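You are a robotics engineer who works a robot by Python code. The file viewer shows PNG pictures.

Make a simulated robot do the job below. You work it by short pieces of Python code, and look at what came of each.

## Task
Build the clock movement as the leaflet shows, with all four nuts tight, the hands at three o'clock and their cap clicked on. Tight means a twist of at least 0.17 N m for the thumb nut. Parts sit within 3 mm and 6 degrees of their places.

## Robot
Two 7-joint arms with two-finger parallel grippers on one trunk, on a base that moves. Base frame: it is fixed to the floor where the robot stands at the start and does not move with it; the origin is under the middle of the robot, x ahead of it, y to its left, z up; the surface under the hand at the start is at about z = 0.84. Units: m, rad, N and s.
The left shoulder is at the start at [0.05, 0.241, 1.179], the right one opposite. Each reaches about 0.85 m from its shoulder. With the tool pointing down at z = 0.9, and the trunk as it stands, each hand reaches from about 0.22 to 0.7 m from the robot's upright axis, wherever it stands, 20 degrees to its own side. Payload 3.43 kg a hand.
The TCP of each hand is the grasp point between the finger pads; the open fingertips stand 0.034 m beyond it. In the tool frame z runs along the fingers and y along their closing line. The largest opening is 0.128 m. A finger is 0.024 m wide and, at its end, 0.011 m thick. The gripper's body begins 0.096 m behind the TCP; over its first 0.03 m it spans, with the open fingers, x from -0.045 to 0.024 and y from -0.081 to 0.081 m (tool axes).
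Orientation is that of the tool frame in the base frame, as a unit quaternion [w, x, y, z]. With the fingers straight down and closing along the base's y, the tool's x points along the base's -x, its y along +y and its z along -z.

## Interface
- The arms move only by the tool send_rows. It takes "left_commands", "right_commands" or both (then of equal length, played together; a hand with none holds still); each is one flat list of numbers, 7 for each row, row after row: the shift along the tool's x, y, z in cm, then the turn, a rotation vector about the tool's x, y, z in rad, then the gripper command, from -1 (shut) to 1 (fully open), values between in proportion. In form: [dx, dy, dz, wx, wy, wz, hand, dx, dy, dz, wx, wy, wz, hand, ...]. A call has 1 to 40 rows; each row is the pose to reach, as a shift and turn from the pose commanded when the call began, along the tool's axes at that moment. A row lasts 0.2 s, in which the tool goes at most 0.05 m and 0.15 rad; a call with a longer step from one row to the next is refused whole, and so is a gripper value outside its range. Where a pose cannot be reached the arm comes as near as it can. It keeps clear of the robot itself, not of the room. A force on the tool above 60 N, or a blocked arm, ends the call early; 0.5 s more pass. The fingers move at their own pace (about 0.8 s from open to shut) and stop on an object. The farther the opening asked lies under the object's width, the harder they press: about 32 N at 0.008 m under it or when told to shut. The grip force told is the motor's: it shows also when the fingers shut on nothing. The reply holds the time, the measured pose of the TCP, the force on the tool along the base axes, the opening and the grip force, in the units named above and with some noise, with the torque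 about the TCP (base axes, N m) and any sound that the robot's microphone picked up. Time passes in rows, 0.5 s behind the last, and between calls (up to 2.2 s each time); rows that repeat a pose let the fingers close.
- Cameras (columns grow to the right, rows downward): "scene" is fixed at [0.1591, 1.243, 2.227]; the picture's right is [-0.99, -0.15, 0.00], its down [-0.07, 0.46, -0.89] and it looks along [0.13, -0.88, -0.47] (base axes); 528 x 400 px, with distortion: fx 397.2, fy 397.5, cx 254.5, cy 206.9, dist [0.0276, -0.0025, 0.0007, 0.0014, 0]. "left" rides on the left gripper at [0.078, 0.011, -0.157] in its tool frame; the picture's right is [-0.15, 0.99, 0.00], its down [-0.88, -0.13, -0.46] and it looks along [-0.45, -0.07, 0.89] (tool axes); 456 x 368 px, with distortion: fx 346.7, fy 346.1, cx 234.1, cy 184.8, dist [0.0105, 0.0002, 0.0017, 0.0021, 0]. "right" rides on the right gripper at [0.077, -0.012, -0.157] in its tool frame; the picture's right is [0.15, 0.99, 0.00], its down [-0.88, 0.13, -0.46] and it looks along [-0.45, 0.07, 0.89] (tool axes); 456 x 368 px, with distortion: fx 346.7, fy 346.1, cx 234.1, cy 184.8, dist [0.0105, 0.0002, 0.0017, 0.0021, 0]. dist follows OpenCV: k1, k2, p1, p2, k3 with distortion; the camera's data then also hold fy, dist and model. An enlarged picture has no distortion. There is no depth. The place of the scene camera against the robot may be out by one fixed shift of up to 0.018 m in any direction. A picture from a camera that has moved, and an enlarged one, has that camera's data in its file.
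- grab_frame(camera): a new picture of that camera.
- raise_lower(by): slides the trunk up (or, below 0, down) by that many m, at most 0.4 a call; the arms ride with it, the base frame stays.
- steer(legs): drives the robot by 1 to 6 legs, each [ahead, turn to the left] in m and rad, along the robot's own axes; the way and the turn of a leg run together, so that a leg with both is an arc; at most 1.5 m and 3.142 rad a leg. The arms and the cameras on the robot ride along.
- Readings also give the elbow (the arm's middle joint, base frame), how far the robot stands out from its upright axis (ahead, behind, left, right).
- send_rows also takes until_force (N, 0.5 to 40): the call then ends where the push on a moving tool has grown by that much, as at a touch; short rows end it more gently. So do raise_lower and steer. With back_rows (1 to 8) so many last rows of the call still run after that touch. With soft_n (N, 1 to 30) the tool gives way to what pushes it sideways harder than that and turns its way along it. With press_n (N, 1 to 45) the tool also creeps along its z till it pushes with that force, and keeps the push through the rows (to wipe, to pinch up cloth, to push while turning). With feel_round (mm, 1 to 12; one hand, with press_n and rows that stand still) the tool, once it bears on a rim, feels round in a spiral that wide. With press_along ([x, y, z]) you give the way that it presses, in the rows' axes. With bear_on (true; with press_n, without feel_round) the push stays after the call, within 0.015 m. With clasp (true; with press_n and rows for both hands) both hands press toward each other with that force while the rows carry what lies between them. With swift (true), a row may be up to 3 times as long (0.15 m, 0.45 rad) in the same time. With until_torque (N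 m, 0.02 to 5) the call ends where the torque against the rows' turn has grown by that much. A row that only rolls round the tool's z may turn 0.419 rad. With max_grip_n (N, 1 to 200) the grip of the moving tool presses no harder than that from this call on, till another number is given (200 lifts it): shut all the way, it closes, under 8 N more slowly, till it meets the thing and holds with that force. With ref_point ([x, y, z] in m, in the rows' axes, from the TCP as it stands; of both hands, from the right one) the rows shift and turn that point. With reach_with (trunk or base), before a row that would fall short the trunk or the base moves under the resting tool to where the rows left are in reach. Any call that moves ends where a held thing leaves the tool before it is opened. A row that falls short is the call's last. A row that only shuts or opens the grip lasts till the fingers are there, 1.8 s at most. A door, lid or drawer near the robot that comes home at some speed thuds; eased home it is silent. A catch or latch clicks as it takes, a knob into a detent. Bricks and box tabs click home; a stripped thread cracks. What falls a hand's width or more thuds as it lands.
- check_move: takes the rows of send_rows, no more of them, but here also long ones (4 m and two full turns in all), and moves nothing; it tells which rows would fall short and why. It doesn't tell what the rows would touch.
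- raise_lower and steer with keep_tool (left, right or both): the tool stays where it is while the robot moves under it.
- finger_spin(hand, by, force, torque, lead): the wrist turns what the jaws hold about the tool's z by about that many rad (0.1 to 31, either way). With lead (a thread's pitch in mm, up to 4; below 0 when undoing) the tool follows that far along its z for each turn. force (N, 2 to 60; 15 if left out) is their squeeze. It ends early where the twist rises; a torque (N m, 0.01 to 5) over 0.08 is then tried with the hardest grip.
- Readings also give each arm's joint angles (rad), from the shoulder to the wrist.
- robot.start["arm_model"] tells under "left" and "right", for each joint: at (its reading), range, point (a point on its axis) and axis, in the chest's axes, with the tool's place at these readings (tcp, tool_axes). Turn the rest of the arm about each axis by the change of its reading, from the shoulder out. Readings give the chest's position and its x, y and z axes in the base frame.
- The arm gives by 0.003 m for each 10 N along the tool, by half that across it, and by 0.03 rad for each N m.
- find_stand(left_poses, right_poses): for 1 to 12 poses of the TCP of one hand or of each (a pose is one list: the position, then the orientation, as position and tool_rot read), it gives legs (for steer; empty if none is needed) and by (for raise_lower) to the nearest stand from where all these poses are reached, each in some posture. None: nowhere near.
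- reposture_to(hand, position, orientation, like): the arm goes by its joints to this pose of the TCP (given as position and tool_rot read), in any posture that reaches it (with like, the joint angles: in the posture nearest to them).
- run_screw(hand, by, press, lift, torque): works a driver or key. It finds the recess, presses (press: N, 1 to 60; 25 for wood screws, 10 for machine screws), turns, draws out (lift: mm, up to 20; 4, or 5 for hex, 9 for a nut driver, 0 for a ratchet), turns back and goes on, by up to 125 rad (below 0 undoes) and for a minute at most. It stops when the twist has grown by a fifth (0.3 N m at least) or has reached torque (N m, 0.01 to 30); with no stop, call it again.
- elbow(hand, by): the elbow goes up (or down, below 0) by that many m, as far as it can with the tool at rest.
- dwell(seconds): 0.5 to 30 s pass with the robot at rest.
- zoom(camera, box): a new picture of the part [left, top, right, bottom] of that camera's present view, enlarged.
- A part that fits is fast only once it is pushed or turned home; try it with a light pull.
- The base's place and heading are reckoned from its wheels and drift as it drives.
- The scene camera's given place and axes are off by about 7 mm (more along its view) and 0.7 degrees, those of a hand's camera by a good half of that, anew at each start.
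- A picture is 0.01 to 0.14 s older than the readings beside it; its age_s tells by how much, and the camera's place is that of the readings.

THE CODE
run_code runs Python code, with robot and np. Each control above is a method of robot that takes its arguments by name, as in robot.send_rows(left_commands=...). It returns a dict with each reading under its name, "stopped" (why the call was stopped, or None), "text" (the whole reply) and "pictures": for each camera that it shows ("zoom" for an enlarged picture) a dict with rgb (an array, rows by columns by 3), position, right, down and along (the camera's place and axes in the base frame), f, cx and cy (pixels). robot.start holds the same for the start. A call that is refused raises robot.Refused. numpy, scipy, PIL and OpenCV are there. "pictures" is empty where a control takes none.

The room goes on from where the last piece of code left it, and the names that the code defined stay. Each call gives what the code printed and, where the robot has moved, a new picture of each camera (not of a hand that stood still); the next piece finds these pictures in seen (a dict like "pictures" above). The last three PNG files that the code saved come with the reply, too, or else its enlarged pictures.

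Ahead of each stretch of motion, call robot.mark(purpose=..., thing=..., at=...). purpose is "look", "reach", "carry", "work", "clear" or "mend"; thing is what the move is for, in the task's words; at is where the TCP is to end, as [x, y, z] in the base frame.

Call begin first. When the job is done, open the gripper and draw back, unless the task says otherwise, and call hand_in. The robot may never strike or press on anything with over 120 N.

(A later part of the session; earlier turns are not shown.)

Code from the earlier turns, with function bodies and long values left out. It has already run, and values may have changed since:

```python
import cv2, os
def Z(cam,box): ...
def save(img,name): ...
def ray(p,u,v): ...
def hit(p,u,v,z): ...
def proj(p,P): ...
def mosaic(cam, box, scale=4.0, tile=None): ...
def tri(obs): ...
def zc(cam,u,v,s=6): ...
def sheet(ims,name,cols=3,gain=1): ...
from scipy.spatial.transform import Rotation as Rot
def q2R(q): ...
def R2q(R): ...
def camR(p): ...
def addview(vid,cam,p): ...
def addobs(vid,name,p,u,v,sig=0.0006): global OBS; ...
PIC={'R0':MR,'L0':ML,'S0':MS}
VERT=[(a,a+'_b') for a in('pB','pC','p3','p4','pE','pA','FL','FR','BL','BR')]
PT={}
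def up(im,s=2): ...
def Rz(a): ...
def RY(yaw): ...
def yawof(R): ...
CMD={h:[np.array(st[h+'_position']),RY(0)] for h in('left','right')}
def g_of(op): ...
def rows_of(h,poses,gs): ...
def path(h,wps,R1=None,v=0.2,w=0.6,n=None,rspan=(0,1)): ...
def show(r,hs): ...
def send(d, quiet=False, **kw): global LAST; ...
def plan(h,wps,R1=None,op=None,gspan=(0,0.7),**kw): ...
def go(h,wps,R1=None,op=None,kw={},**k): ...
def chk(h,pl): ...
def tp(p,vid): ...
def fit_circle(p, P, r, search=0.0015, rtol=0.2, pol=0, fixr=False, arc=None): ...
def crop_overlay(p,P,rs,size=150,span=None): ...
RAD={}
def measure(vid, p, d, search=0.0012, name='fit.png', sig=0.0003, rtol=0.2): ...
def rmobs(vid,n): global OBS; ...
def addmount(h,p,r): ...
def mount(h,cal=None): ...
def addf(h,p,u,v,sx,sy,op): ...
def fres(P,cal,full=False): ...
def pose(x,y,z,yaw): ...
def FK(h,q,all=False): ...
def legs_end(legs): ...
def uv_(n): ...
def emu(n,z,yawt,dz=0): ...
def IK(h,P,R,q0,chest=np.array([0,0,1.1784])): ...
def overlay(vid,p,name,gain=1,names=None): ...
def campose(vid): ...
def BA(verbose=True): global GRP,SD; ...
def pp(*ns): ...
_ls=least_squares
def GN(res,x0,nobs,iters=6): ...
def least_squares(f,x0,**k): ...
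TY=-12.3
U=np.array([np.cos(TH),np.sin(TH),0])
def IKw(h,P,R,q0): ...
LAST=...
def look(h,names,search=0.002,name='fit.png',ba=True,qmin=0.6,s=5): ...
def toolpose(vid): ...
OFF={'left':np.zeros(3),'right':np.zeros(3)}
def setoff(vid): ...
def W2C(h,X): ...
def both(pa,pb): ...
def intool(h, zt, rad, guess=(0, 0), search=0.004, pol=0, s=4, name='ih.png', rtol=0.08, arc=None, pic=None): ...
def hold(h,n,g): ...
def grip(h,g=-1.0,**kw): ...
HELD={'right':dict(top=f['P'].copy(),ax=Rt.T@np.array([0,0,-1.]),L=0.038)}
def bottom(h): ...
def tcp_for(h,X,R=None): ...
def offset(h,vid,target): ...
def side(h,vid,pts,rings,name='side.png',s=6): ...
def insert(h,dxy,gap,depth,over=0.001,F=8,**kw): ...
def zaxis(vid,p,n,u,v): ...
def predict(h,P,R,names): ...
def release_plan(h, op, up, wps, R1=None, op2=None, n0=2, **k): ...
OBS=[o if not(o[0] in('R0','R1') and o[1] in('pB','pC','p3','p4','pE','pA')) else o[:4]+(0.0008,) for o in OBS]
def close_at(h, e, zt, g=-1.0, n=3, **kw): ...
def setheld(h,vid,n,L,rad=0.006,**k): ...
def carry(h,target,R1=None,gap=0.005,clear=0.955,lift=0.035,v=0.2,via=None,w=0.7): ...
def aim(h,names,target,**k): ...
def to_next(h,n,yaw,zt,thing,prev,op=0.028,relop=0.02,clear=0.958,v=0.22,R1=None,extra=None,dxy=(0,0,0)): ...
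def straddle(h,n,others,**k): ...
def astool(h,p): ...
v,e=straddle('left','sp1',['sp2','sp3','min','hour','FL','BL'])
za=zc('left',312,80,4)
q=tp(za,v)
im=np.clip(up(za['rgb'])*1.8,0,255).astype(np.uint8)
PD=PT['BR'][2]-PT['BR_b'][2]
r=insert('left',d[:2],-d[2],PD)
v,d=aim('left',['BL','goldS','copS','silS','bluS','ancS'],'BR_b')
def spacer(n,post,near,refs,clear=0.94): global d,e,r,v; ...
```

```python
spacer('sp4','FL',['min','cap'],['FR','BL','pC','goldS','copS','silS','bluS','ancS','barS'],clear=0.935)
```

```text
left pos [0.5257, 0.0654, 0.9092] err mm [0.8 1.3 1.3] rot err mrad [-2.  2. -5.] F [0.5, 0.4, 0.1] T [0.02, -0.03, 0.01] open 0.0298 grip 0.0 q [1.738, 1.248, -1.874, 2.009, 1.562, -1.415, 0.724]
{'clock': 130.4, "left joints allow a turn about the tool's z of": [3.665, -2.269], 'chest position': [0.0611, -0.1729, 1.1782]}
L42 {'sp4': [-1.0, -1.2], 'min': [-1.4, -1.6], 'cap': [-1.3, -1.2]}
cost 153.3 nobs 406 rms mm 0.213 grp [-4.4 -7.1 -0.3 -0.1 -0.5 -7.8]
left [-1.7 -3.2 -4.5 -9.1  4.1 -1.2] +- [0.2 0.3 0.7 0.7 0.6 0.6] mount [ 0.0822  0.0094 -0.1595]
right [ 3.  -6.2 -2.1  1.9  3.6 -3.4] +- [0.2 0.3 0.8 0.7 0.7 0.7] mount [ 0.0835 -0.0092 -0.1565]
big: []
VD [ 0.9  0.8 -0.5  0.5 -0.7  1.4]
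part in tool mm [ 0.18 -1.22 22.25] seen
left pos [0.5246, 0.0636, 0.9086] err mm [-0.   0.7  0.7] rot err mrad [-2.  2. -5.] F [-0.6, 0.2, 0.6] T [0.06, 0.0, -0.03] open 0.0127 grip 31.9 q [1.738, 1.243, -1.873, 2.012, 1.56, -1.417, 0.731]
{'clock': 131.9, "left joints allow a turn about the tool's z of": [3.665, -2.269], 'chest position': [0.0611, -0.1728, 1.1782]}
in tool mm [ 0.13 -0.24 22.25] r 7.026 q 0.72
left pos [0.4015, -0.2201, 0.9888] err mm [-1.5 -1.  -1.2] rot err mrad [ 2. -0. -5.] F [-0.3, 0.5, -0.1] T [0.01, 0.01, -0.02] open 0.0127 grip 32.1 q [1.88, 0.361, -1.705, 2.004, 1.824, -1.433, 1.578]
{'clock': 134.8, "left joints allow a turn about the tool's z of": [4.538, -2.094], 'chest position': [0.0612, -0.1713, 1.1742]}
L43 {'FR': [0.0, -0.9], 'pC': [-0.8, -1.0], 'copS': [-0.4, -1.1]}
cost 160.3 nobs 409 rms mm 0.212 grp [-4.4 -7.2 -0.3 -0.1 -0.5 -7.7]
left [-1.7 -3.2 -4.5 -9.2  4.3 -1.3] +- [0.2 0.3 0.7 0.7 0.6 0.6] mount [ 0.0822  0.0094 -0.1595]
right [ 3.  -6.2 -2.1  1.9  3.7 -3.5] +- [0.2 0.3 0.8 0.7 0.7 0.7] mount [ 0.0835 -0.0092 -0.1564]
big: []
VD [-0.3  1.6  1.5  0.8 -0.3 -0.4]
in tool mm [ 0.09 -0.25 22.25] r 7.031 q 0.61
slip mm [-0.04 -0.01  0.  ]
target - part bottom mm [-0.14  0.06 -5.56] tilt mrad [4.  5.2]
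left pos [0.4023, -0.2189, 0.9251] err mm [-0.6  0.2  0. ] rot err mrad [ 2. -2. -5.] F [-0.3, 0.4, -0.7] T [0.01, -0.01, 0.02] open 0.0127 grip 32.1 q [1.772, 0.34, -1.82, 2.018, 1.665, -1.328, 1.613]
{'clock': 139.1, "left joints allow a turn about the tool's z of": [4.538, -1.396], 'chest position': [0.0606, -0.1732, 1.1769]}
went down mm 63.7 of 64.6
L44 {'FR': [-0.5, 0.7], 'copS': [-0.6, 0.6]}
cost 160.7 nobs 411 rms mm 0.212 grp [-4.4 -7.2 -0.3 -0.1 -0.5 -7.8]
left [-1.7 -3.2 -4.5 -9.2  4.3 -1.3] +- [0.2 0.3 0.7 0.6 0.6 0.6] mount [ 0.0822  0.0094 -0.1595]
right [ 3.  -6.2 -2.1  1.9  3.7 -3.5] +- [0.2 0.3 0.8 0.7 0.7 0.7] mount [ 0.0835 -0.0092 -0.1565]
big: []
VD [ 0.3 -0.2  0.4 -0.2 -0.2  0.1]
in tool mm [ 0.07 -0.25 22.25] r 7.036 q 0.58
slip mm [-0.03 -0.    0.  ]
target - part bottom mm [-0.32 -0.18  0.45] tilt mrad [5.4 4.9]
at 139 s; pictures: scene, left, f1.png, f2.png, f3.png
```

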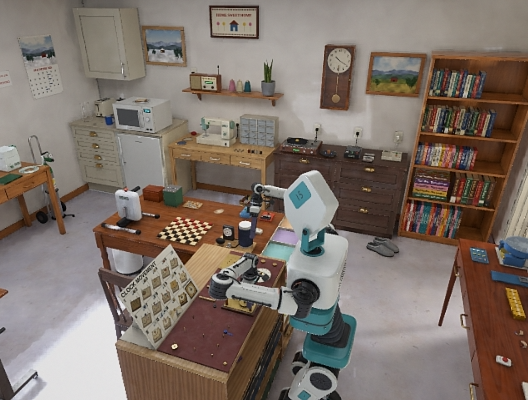

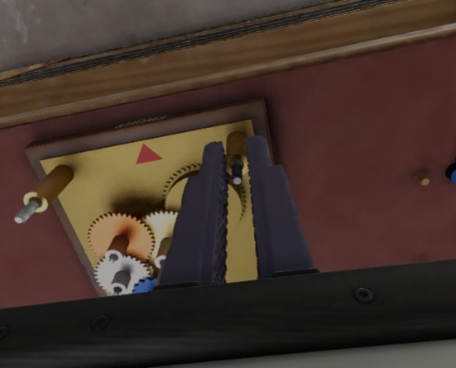

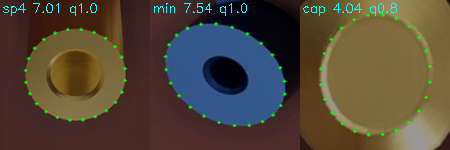

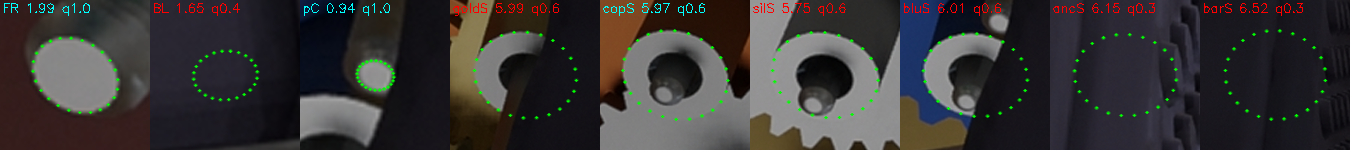

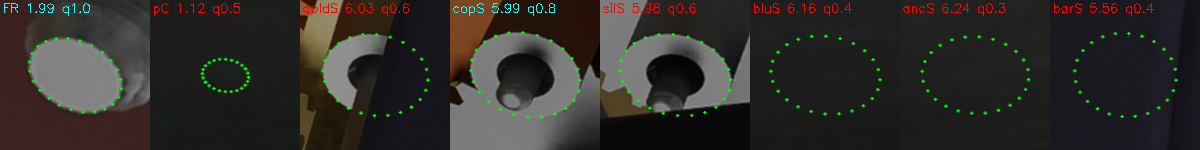

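```python
LP=np.array([0.53,-0.04,1.06]);RLp=Rot.from_rotvec(-U*np.radians(25)).as_matrix()@RY(-25)
print(predict('left',LP,RLp,['FL','FR','BL','BR','pC','p4','pA']),IKw('left',LP,RLp,LAST['left_joint angles'])[0].round(2))
pl=release_plan('left',0.023,0.055,[[0.44,-0.17,1.02],LP],RLp,v=0.18)
OFF['right']=np.array([0.0,-0.0004,0.0]);pp('tpC','tpFL','tpBR','tppin')
G=W2C('right',PT['tpC']+[0,0,0.0225])
pr=plan('right',[G+[-0.03,0.007,0.10],G+[0,0,0.04],G],RY(TY),op=0.034,n=len(pl[0]),rspan=(0,0.7))
print(len(pl[0]));chk('left',pl);chk('right',pr)
```

```text
{'FL': [88.0, 56.0], 'FR': [23.0, 86.0], 'BL': [146.0, 161.0], 'BR': [80.0, 173.0], 'pC': [70.0, 131.0], 'p4': [81.0, 135.0], 'pA': [119.0, 148.0]} [ 1.69  1.15 -1.41  1.86  2.02 -1.52  0.55]
tpC [ 0.5457 -0.5951  0.8761] [0.4 0.3 0.8]
tpFL [ 0.4983 -0.5216  0.8618] [0.3 0.2 0.7]
tpBR [ 0.5933 -0.6689  0.8618] [0.4 0.3 0.8]
tppin [ 0.5849 -0.6039  0.8684] [0.4 0.3 0.8]
13
every row is in reach
every row is in reach
at 139 s; pictures: scene
```

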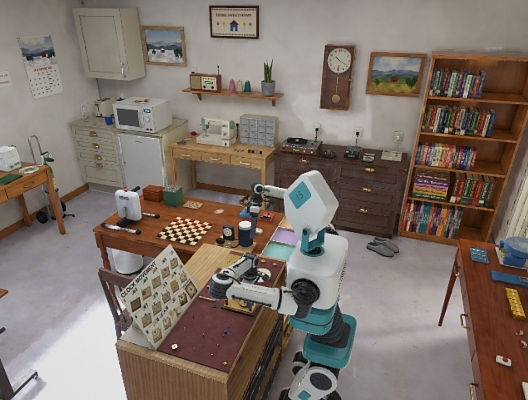

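```python
robot.mark(purpose='reach',thing='top plate',at=G.tolist())
r=send({'left':pl,'right':pr})
for n in('tpBL','tpFL','tpFR','tpBR'):RAD[n]=(0.0036,-1)
for n in('tpA','tpB','tp3','tp4','tpE'):RAD[n]=(0.0029,-1)
v,e=straddle('right','tpC',['tpFL','tpFR','tpBL','tpBR','tpB','tp3','tp4','tpA','tpE','tppin'])
vl=look('left',['FR','FL','BR','BL','barS','goldS','copS','silS','bluS','ancS','hour','min'],name='f2.png')
LB=mosaic('left',[0,20,200,220],5);save(np.clip(LB['rgb']*1.5,0,255).astype(np.uint8),'s1.png')
```

```text
left pos [0.5299, -0.039, 1.0588] err mm [-0.1  1.  -1.2] rot err mrad [ 1. -1. -1.] F [0.4, -0.5, -0.2] T [-0.02, -0.02, 0.0] open 0.0227 grip 0.1 q [1.777, 1.155, -1.511, 1.862, 2.039, -1.482, 0.541]
right pos [0.546, -0.5955, 0.8983] err mm [ 0.3 -0.8 -0.3] rot err mrad [-2.  0. -2.] F [0.6, 0.5, 0.1] T [-0.03, 0.01, 0.01] open 0.0336 grip 0.0 q [1.585, 0.693, -1.744, 1.206, -1.503, 1.422, -2.653]
{'clock': 142.4, "left joints allow a turn about the tool's z of": [3.491, -2.443], "right joints allow a turn about the tool's z of": [5.585, -0.349], 'chest position': [0.0616, -0.1728, 1.1778]}
R45 {'tpC': [-0.8, -0.2], 'tpFL': [-1.0, 0.3], 'tpFR': [-1.2, -0.4], 'tpBR': [-0.6, -0.6], 'tpB': [-0.9, 0.1], 'tp3': [-0.9, -0.2], 'tpA': [-0.5, -0.1], 'tppin': [-0.5, -0.2]}
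cost 163.7 nobs 419 rms mm 0.21 grp [-4.5 -7.2 -0.3 -0.1 -0.5 -7.8]
left [-1.7 -3.2 -4.5 -9.2  4.2 -1.3] +- [0.2 0.3 0.7 0.6 0.6 0.6] mount [ 0.0822  0.0094 -0.1595]
right [ 3.  -6.1 -1.9  1.9  3.6 -3.4] +- [0.2 0.3 0.7 0.7 0.7 0.7] mount [ 0.0835 -0.0092 -0.1565]
big: []
VD [ 1.1  0.1 -0.9  0.1 -0.1  0.2]
part in tool mm [-0.19 -0.07 22.72] seen
L46 {'FR': [-0.9, -1.2], 'FL': [-0.8, -0.9], 'BR': [-0.7, -1.3], 'BL': [-0.6, -1.1], 'barS': [-0.7, -1.0], 'goldS': [-0.7, -1.1], 'copS': [-0.7, -1.1], 'silS': [-0.8, -1.1], 'bluS': [-0.7, -1.1], 'ancS': [-0.7, -1.1], 'min': [-0.4, -0.5]}
cost 164.9 nobs 430 rms mm 0.208 grp [-4.5 -7.1 -0.3 -0.1 -0.5 -7.8]
left [-1.7 -3.2 -4.6 -9.3  4.3 -1.3] +- [0.2 0.3 0.7 0.6 0.6 0.6] mount [ 0.0823  0.0093 -0.1597]
right [ 3.  -6.1 -2.   1.9  3.6 -3.4] +- [0.2 0.3 0.7 0.7 0.7 0.6] mount [ 0.0835 -0.0092 -0.1566]
big: []
VD [ 0.3  0.2 -0.4  0.3 -0.2  0.6]
at 142 s; pictures: scene, right, left, fit.png, f2.png, s1.png
```

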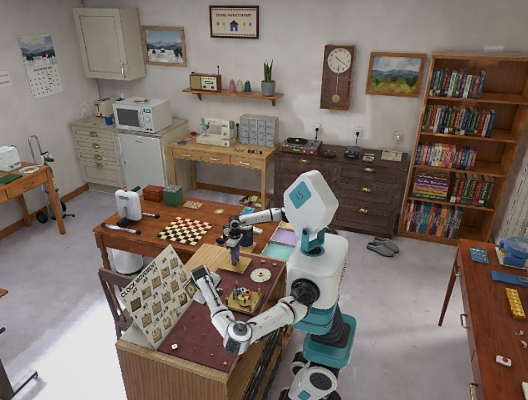

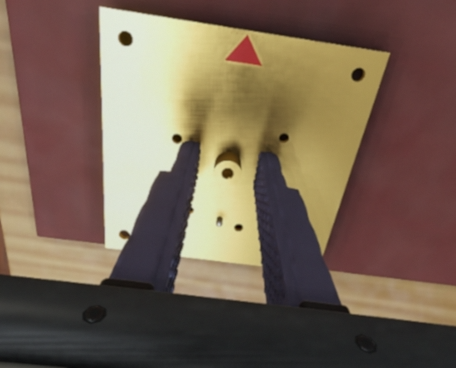

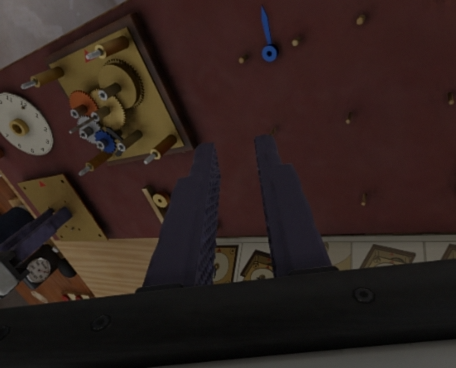

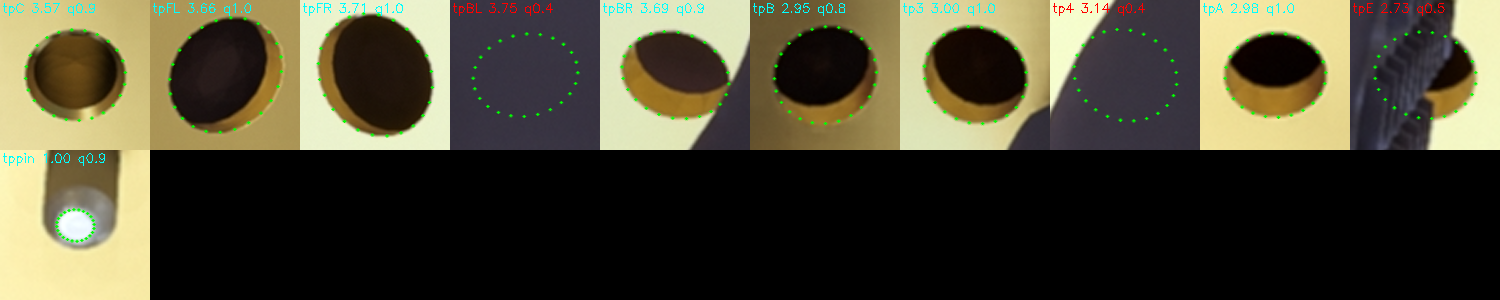

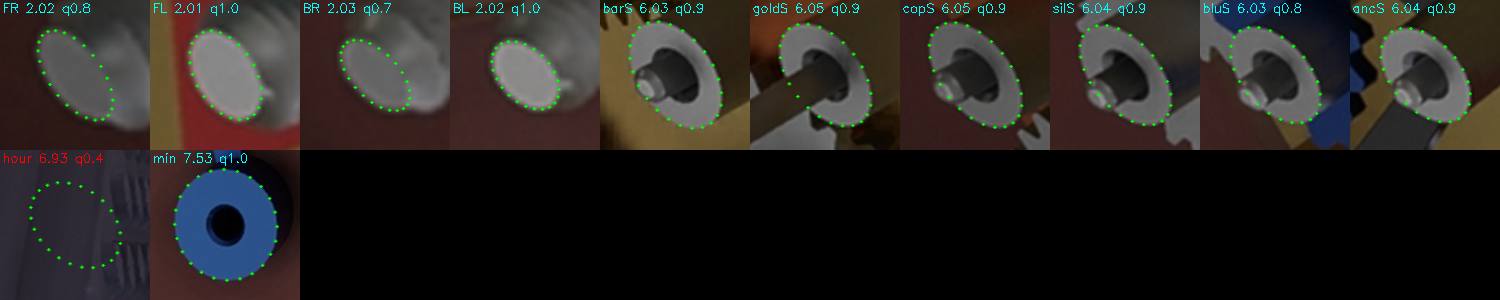

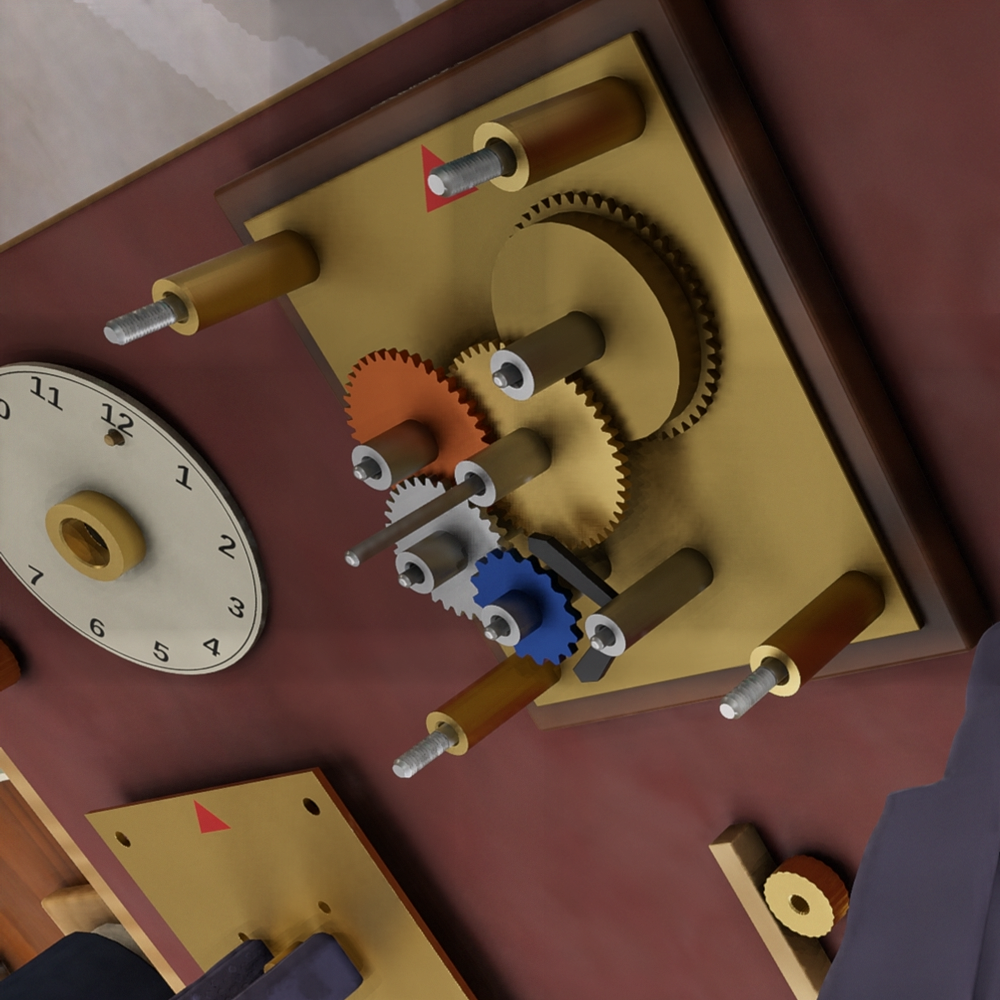

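```python
TPN=['tpFL','tpFR','tpBL','tpBR','tpB','tp3','tp4','tpA','tpE','tppin','tpC']
TPO=np.mean([PT[n] for n in('tpFL','tpFR','tpBL','tpBR')],0)
def heading(a): return np.degrees(np.arctan2(a[1],a[0]))
def sq_yaw(FL,FR,BL,BR): return np.mean([heading(BL-FL),heading(BR-FR),heading(FL-FR)-90,heading(BL-BR)-90])
y_tp=sq_yaw(*[PT[n] for n in('tpFL','tpFR','tpBL','tpBR')]);y_b=sq_yaw(*[PT[n] for n in('FL','FR','BL','BR')]);print(y_tp,y_b)
LAY={n:Rz(-y_tp)@(PT[n]-TPO) for n in TPN}
BO=np.mean([PT[n] for n in('FL','FR','BL','BR')],0)
for a,b in(('tpFL','FL'),('tpFR','FR'),('tpBL','BL'),('tpBR','BR'),('tpB','pB'),('tp3','p3'),('tp4','p4'),('tpA','pA'),('tpE','pE'),('tpC','pC')): print(a,(LAY[a]*1e3).round(1),((Rz(-y_b)@(PT[b]-BO))*1e3).round(1))
print(LAY['tppin'])
Pt,Rt=toolpose(v);PLT=[Rt.T@(TPO-Pt),Rt.T@Rz(y_tp)]   # plate pose in the tool
def pnp(obs,X0,R0_,prior=(0.01,0.05)):
    def f(x):
        R=Rot.from_rotvec(x[3:]).as_matrix()@R0_;o=[]
        for q,uv,L in obs: o+=list((proj(q,X0+x[:3]+R@L)-uv)/q['f']/0.0003)
        return np.r_[o,x[:3]/prior[0],x[3:]/prior[1]]
    s=_ls(f,np.zeros(6),loss='soft_l1',f_scale=2,x_scale=1e-3);print('pnp change mm/mrad',(s.x*1e3).round(2),'res',np.abs(s.fun[:-6]).max().round(1))
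    return [X0+s.x[:3],Rot.from_rotvec(s.x[3:]).as_matrix()@R0_]
def plate_in_tool(names=('tpFL','tpFR','tpBR','tpBL','tpB','tp3','tpC','tpA','tppin'),search=0.002):
    global PLT
    obs=[];ims=[]
    for n in names:
        P=PLT[0]+PLT[1]@LAY[n];u,v_=proj(astool('right',dict(f=346.7,fy=346.1,cx=234.1,cy=184.8)),P)
        q=astool('right',zc('right',u,v_,5));f=fit_circle(q,P,RAD[n][0],search=search,pol=RAD[n][1],rtol=0.06)
        if f is None: continue
        im=crop_overlay(q,f['P'],[f['r']]);cv2.putText(im,'%s %.2f q%.1f'%(n,f['r']*1e3,f['q']),(2,12),0,0.42,(0,255,255) if f['q']>0.65 else (255,0,0),1);ims.append(im)
        if f['q']>0.65: obs.append((q,proj(q,f['P']),LAY[n]))
    sheet(ims,'pl.png',cols=10);PLT=pnp(obs,*PLT)
r=grip('right');plate_in_tool()
```

```text
-12.20926634872854 -12.18743029082148
tpFL [-62.   61.9   0. ] [-62.   61.9   0. ]
tpFR [-61.9 -62.   -0. ] [-62.  -61.9   0. ]
tpBL [62. 62. -0.] [62. 62. -0.]
tpBR [ 61.9 -61.9  -0. ] [ 62. -62.  -0.]
tpB [-21.1  30.1  -0. ] [-21.1  30.  -16.5]
tp3 [-11.5 -31.8   0. ] [-11.5 -31.9 -16.5]
tp4 [ 17.2 -39.5  -0. ] [ 17.1 -39.5 -16.4]
tpA [45.  13.5 -0.1] [ 44.9  13.4 -16.4]
tpE [ 36.2 -20.6  -0. ] [ 36.1 -20.6 -16.4]
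tpC [-0.   0.  14.1] [ 0.1 -0.2 20.7]
[ 0.0401 -0.0002  0.0066]
right pos [0.546, -0.5954, 0.8983] err mm [ 0.3 -0.7 -0.3] rot err mrad [-2.  0. -2.] F [-0.6, 0.4, 0.2] T [0.01, -0.02, -0.02] open 0.0158 grip 31.8 q [1.585, 0.693, -1.744, 1.206, -1.503, 1.422, -2.653]
{'clock': 143.2, "right joints allow a turn about the tool's z of": [5.585, -0.349], 'chest position': [0.0616, -0.1728, 1.1778]}
pnp change mm/mrad [-0.02 -0.06  0.03  0.5   0.62 -0.22] res 0.5
at 143 s; pictures: scene, right, pl.png
```

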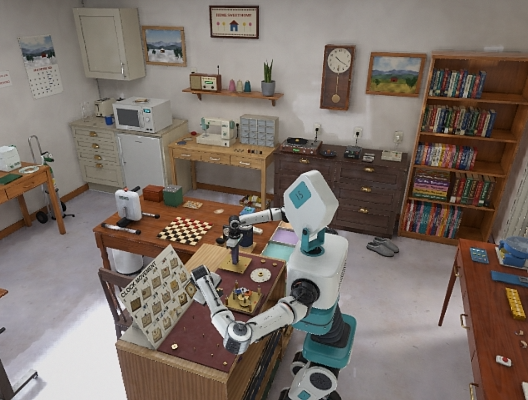

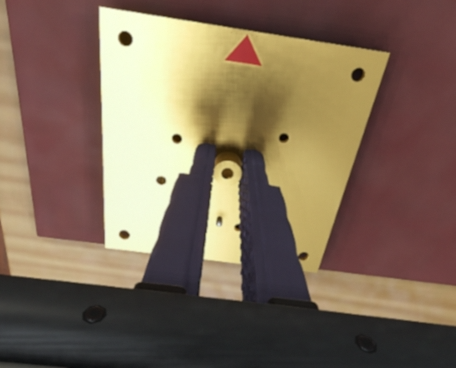

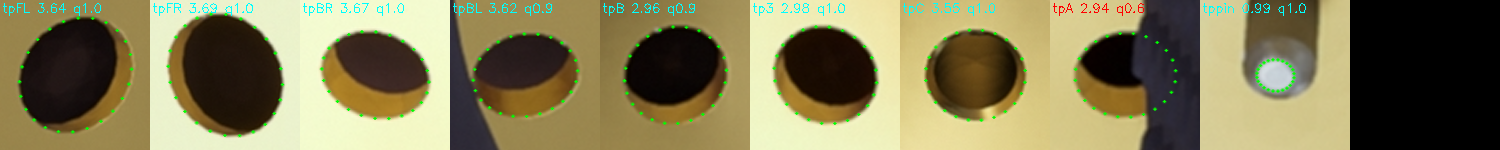

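```python
HELD['right']=dict(top=PLT[0]+PLT[1]@LAY['tpC'],ax=-PLT[1][:,2],L=0.0171,rad=0.0035)
Tc=tcp_for('right',PT['pC']+[0,0,0.006]);print(Tc)
robot.mark(purpose='carry',thing='top plate',at=tcp_for('right',[PT['pC'][0],PT['pC'][1],0.904]).tolist())
p0=CMD['right'][0]
r=go('right',[p0+[0,0,0.025],p0+[0,0,0.05],p0+[-0.01,0.03,0.09]],v=0.08)
plate_in_tool()
save(np.clip(up(zc('left',60,190,4)['rgb'])*1.5,0,255).astype(np.uint8),'s1.png')
```

```text
[ 0.4504 -0.2936  0.9892]
right pos [0.5358, -0.5656, 0.989] err mm [ 0.1 -0.9  0.4] rot err mrad [-2.  0. -4.] F [-0.4, -0.4, -5.9] T [-0.02, -0.01, -0.02] open 0.0158 grip 32.0 q [1.731, 0.702, -1.684, 1.321, -1.45, 1.593, -2.546]
{'clock': 145.5, "right joints allow a turn about the tool's z of": [5.585, -0.349], 'chest position': [0.0619, -0.1731, 1.1778]}
pnp change mm/mrad [ 0.01  0.   -0.   -1.85 -1.29 -0.16] res 0.3
at 145 s; pictures: scene, right, pl.png, s1.png
```

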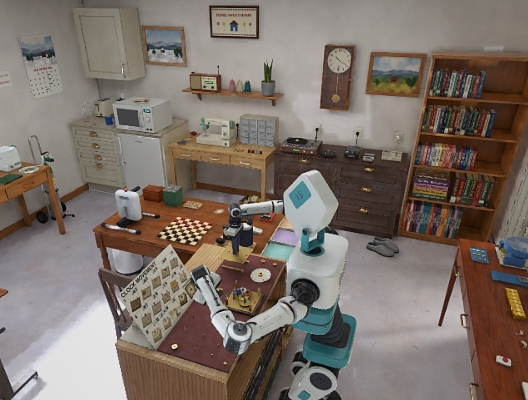

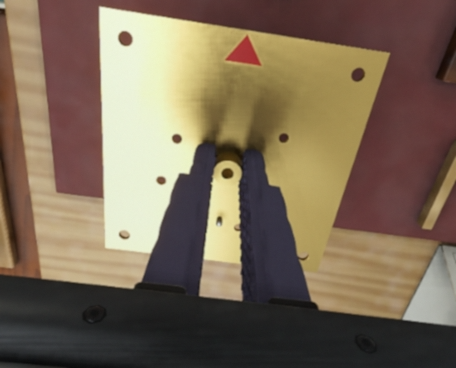

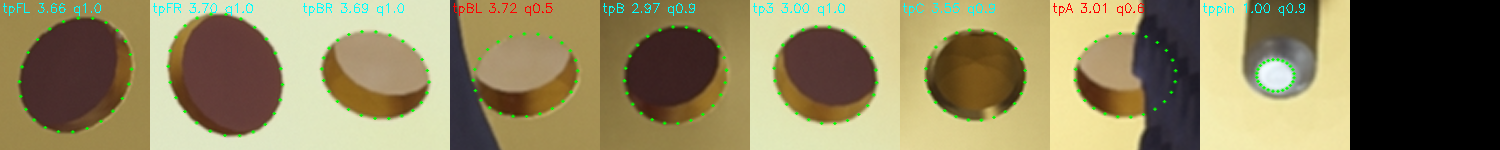

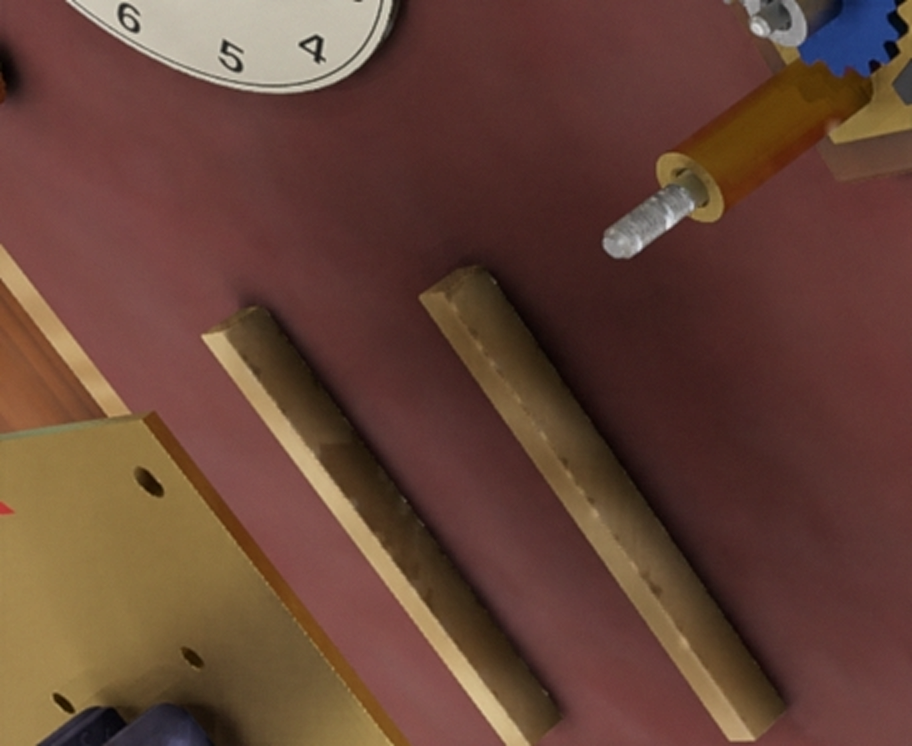

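```python
p0=CMD['right'][0]
r=go('right',[p0+[-0.012,0.04,0.016],Tc+[0.006,-0.02,0.014],Tc],v=0.15)
plate_in_tool()
v=look('right',['dial','hour','nutM','min','nutR1','FL','FR'],name='f1.png')
vl=look('left',['FL','BL','barS','min','hour','dial'],name='f2.png')
LB=mosaic('left',[0,20,200,220],5);LBv=vl;save(np.clip(LB['rgb']*1.5,0,255).astype(np.uint8),'s1.png')
```

```text
right pos [0.4519, -0.2926, 0.9882] err mm [ 1.5  1.  -1. ] rot err mrad [-2.  0. -4.] F [-0.4, 0.5, -4.9] T [-0.02, 0.0, -0.01] open 0.0158 grip 32.4 q [1.785, 0.321, -1.66, 1.759, -1.374, 1.515, -1.737]
{'clock': 148.5, "right joints allow a turn about the tool's z of": [5.411, -1.222], 'chest position': [0.0614, -0.1718, 1.1755]}
pnp change mm/mrad [-0.01 -0.    0.01  1.76  1.13  0.2 ] res 0.8
R47 {}
cost 164.1 nobs 430 rms mm 0.208 grp [-4.5 -7.2 -0.3 -0.1 -0.5 -7.8]
left [-1.6 -3.2 -4.7 -9.3  4.4 -1.3] +- [0.2 0.3 0.7 0.6 0.6 0.6] mount [ 0.0823  0.0094 -0.1597]
right [ 3.1 -5.9 -2.1  1.9  3.6 -3.5] +- [0.2 0.3 0.7 0.7 0.7 0.6] mount [ 0.0836 -0.0092 -0.1567]
big: []
Traceback (most recent call last):
  File "code67", line 5, in <module>
    v=look('right',['dial','hour','nutM','min','nutR1','FL','FR'],name='f1.png')
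  File "code24", line 22, in look
    if ba: BA();print('VD',(VD[vid]*1e3).round(1))
                            ~~^^^^^
KeyError: 'R47'
at 149 s; pictures: scene, right, pl.png, f1.png
```

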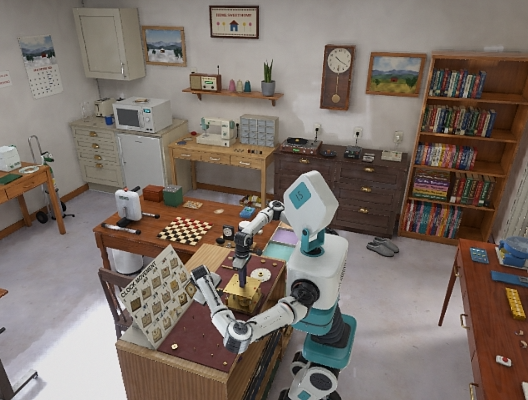

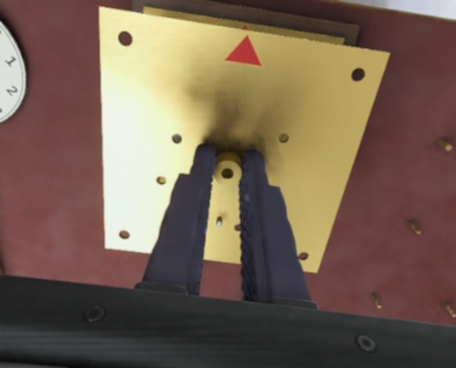

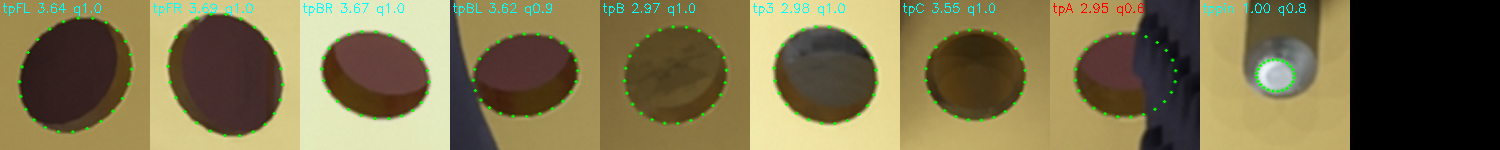

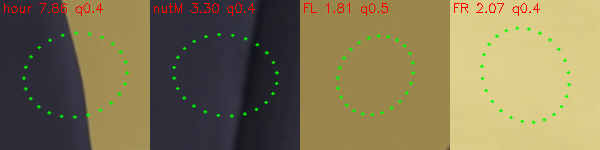

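```python
v='R47'
ca=zc('right',145,10,6);cb=zc('right',345,39,6)
ims=[]
for c,n in((ca,'cFR'),(cb,'cFL')):
    im=up(c['rgb']).copy();u_,v_=proj(tp(c,v),PT[n]);print(n,u_*2+.5,v_*2+.5);ims.append(im)
sheet(ims,'s2.png',cols=2)
vl=look('left',['FL','BL','barS','min','ancS'],name='f2.png')
LB=mosaic('left',[0,20,200,220],5);LBv=vl;save(np.clip(LB['rgb']*1.5,0,255).astype(np.uint8),'s1.png')
```

```text
cFR 450.02922598598707 101.37166669104317
cFL 453.19149566232034 391.6079091141139
L48 {'BL': [-0.3, -0.9], 'barS': [-0.5, -0.8], 'min': [-0.3, -0.3]}
cost 164.6 nobs 433 rms mm 0.208 grp [-4.5 -7.2 -0.3 -0.1 -0.5 -7.8]
left [-1.6 -3.2 -4.8 -9.3  4.4 -1.4] +- [0.2 0.3 0.6 0.6 0.6 0.6] mount [ 0.0823  0.0093 -0.1598]
right [ 3.1 -5.9 -2.1  1.9  3.6 -3.5] +- [0.2 0.3 0.7 0.7 0.7 0.6] mount [ 0.0836 -0.0092 -0.1568]
big: []
VD [ 0.2 -0.  -0.4  0.4 -0.1  0.4]
at 149 s; pictures: s2.png, f2.png, s1.png
```

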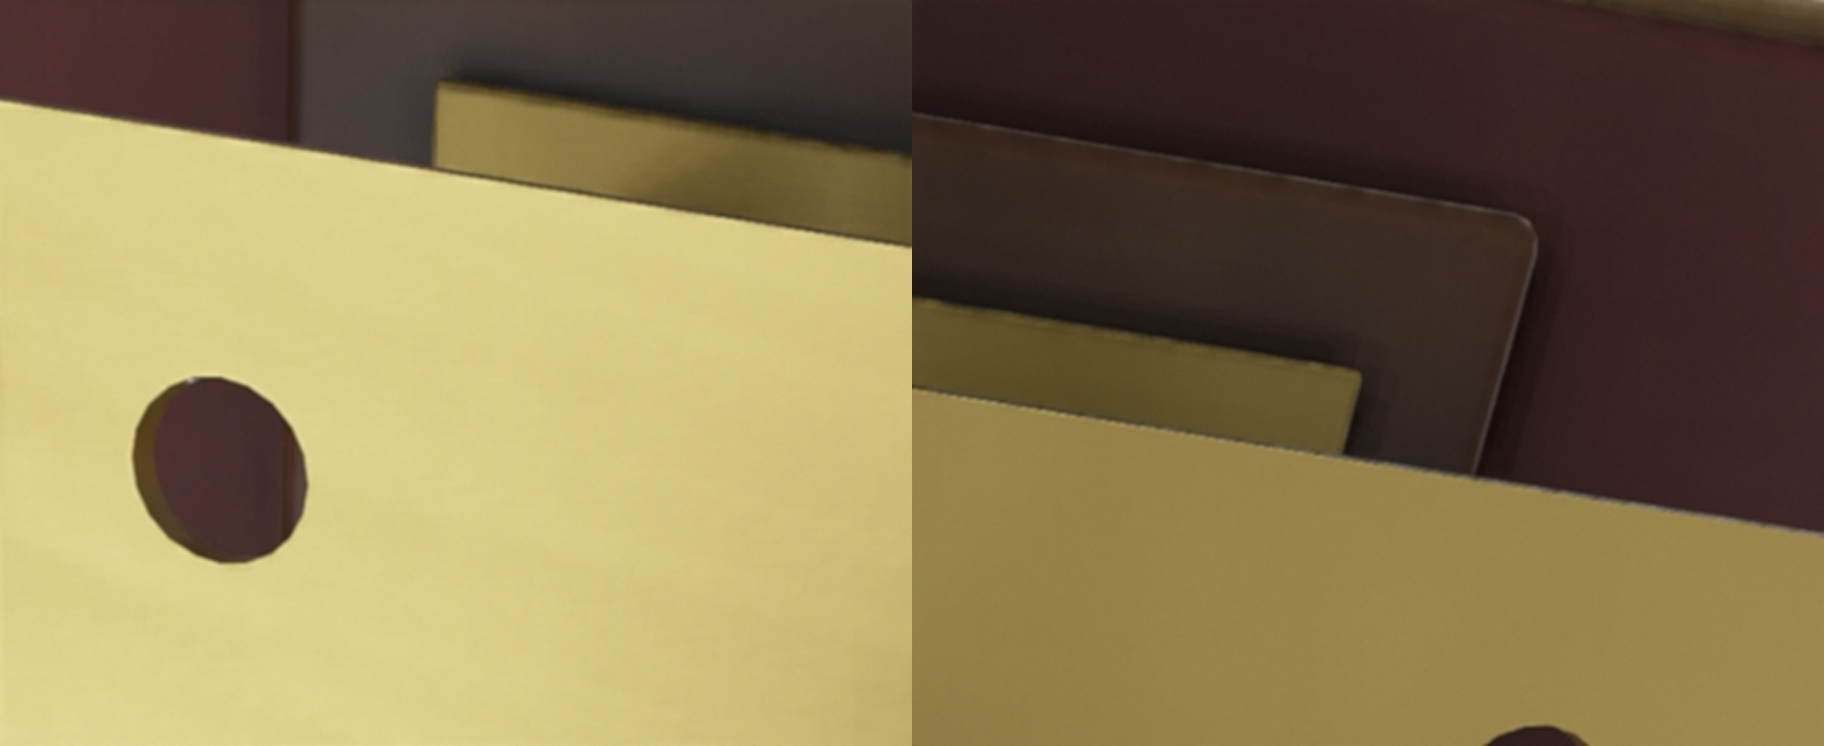

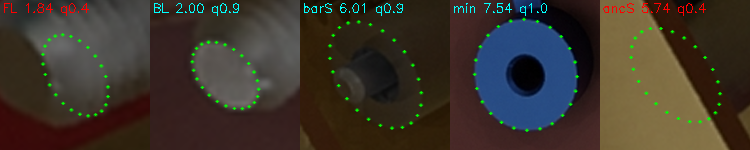

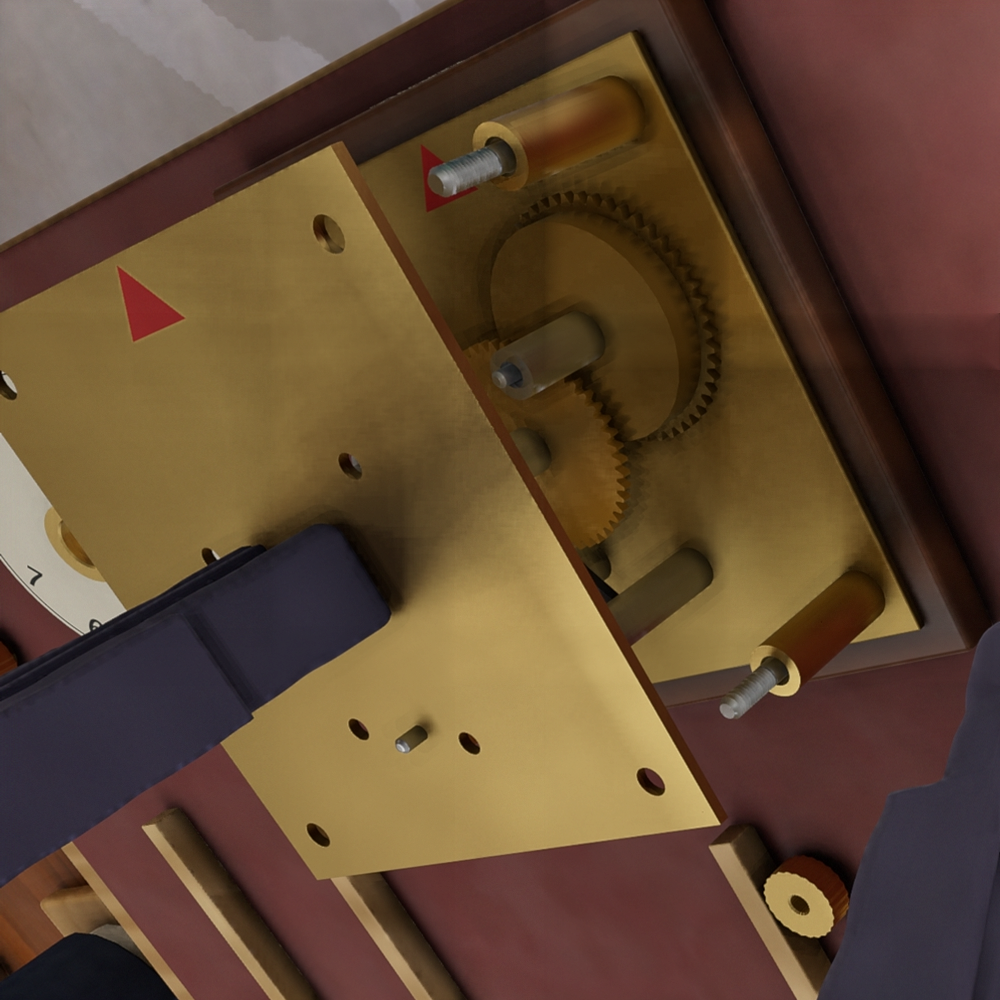

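```python
addobs(v,'cFR',ca,438/2-.25,82/2-.25,0.0005);addobs(v,'cFL',cb,450/2-.25,370/2-.25,0.0005);addobs(vl,'FL',LB,437,184,0.0006)
BA()
def plate_world(v,vl,Lpic,names=('tpFL','tpBL','tpBR','tpB','tpA','tpE','tppin')):
    Pt,Rt=toolpose(v);X=Pt+Rt@PLT[0];R=Rt@PLT[1]
    print('own cam: centre-base mm',((X-BO)*1e3).round(2),'rot mrad',(Rot.from_matrix(R@Rz(-y_b)).as_rotvec()*1e3).round(1))
    q=tp(Lpic,vl);obs=[];ims=[]
    for n in names:
        f=fit_circle(q,X+R@LAY[n],RAD[n][0],search=0.003,pol=0,rtol=0.05)
        if f is None: continue
        im=crop_overlay(q,f['P'],[f['r']]);cv2.putText(im,'%s %.2f q%.1f'%(n,f['r']*1e3,f['q']),(2,12),0,0.42,(0,255,255),1);ims.append(im)
        if f['q']>0.7: obs.append((q,proj(q,f['P']),LAY[n]));print(n,((f['P']-X-R@LAY[n])*1e3).round(2))
    sheet(ims,'f3.png',cols=10)
    qr=tp(PIC[v],v)
    for o in OBS:
        if o[0]==v:
            uv=proj(qr,qr['position']+camR(qr)@np.array([o[2],o[3],1]));cam_in_plate=None
    def fj(x):
        dR=Rot.from_rotvec(x[3:]).as_matrix();X2=X+x[:3];R2=dR@R;o=[]
        for q_,uv,L in obs: o+=list((proj(q_,X2+R2@L)-uv)/q_['f']/0.0004)
        C,Rc=campose(v);C2=X2+dR@(C-X);Rc2=dR@Rc
        for ob in OBS:
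            if ob[0]==v: w=Rc2.T@(PT[ob[1]]-C2);o+=list((w[:2]/w[2]-np.array(ob[2:4]))/0.0007)
        return np.r_[o,x[:3]/0.002,x[3:]/0.002]
    s=_ls(fj,np.zeros(6),x_scale=1e-3);X=X+s.x[:3];R=Rot.from_rotvec(s.x[3:]).as_matrix()@R;print('res',s.fun.round(1))
    rv=Rot.from_matrix(R@Rz(-y_b)).as_rotvec();print('joint: centre-base mm',((X-BO)*1e3).round(2),'rot mrad',(rv*1e3).round(1));return X,rv
BO=np.mean([PT[n] for n in('FL','FR','BL','BR')],0);y_b=sq_yaw(*[PT[n] for n in('FL','FR','BL','BR')])
X,rv=plate_world(v,vl,LB)
```

```text
cost 167.0 nobs 436 rms mm 0.208 grp [-4.5 -7.2 -0.3 -0.1 -0.5 -7.8]
left [-1.6 -3.2 -4.8 -9.2  4.5 -1.4] +- [0.2 0.3 0.6 0.6 0.6 0.6] mount [ 0.0823  0.0093 -0.1598]
right [ 3.1 -5.9 -2.1  1.8  3.7 -3.5] +- [0.2 0.3 0.7 0.7 0.7 0.6] mount [ 0.0836 -0.0093 -0.1567]
big: []
own cam: centre-base mm [ 1.   -1.25 28.79] rot mrad [-1.5  0.7  0.4]
tpFL [-0.18 -0.01 -0.  ]
tpBL [-0.3  0.   0. ]
tpBR [-0.23  0.28 -0.  ]
tpB [-0.25  0.06 -0.  ]
tpA [-0.29  0.05  0.  ]
tpE [-0.32  0.27 -0.  ]
tppin [-0.18 -0.01 -0.  ]
res [ 0.2 -0.3 -0.1  0.5 -0.2  0.1  0.3  0.2  0.2  0.3  0.   0.7  0.  -0.4 -0.1  0.5  0.2  0.9 -0.1 -0.1 -0.1  0.5 -0.7  0.1]
joint: centre-base mm [ 0.78 -1.36 28.63] rot mrad [-0.4 -0.7  0.6]
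at 149 s; pictures: f3.png
```

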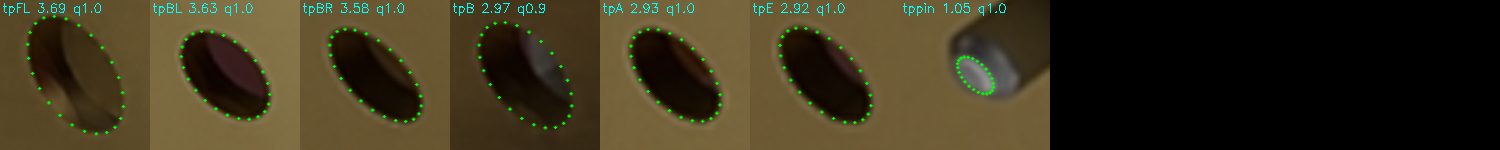

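```python
dxy=(BO-X)[:2]
r=insert('right',dxy,0.0049,0.0398,over=0.002,F=11)
plate_in_tool()
v=look('right',['FL','FR','BR','BL','pC','pB','p3'],name='f1.png')
LB=mosaic('left',[0,20,200,220],5);save(np.clip(LB['rgb']*1.5,0,255).astype(np.uint8),'s1.png')
Pt,Rt=toolpose(v);print(Pt+Rt@PLT[0]-BO,Pt+Rt@PLT[0])
```

```text
right pos [0.4503, -0.2926, 0.943] err mm [ 0.7 -0.4  0.5] rot err mrad [-2.  0. -2.] F [0.0, -0.5, -0.8] T [0.03, 0.14, 0.01] open 0.0158 grip 32.1 q [1.71, 0.314, -1.714, 1.773, -1.459, 1.447, -1.717]
{'clock': 152.3, "right joints allow a turn about the tool's z of": [5.236, -1.222], 'chest position': [0.0612, -0.1718, 1.1755]}
went down mm 45.2 of 44.7
pnp change mm/mrad [ 0.04 -0.02 -0.18 -1.47 -1.42 -0.49] res 0.6
R49 {'FL': [0.3, -0.4], 'FR': [0.4, 0.1], 'BR': [-0.1, 0.1], 'BL': [-0.0, -0.3], 'pC': [0.1, -0.1], 'pB': [0.3, -0.1], 'p3': [0.2, -0.1]}
cost 169.6 nobs 443 rms mm 0.206 grp [-4.5 -7.2 -0.3 -0.1 -0.5 -7.8]
left [-1.6 -3.2 -4.7 -9.3  4.5 -1.4] +- [0.2 0.3 0.6 0.6 0.6 0.6] mount [ 0.0823  0.0093 -0.1598]
right [ 3.1 -5.9 -2.1  1.8  3.7 -3.5] +- [0.2 0.3 0.7 0.7 0.6 0.6] mount [ 0.0836 -0.0092 -0.1568]
big: []
VD [-0.4  0.2  0.5 -0.2  0.1  0.4]
[ 0.0001  0.0006 -0.0163] [ 0.4502 -0.2924  0.907 ]
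at 152 s; pictures: scene, right, pl.png, f1.png, s1.png
```

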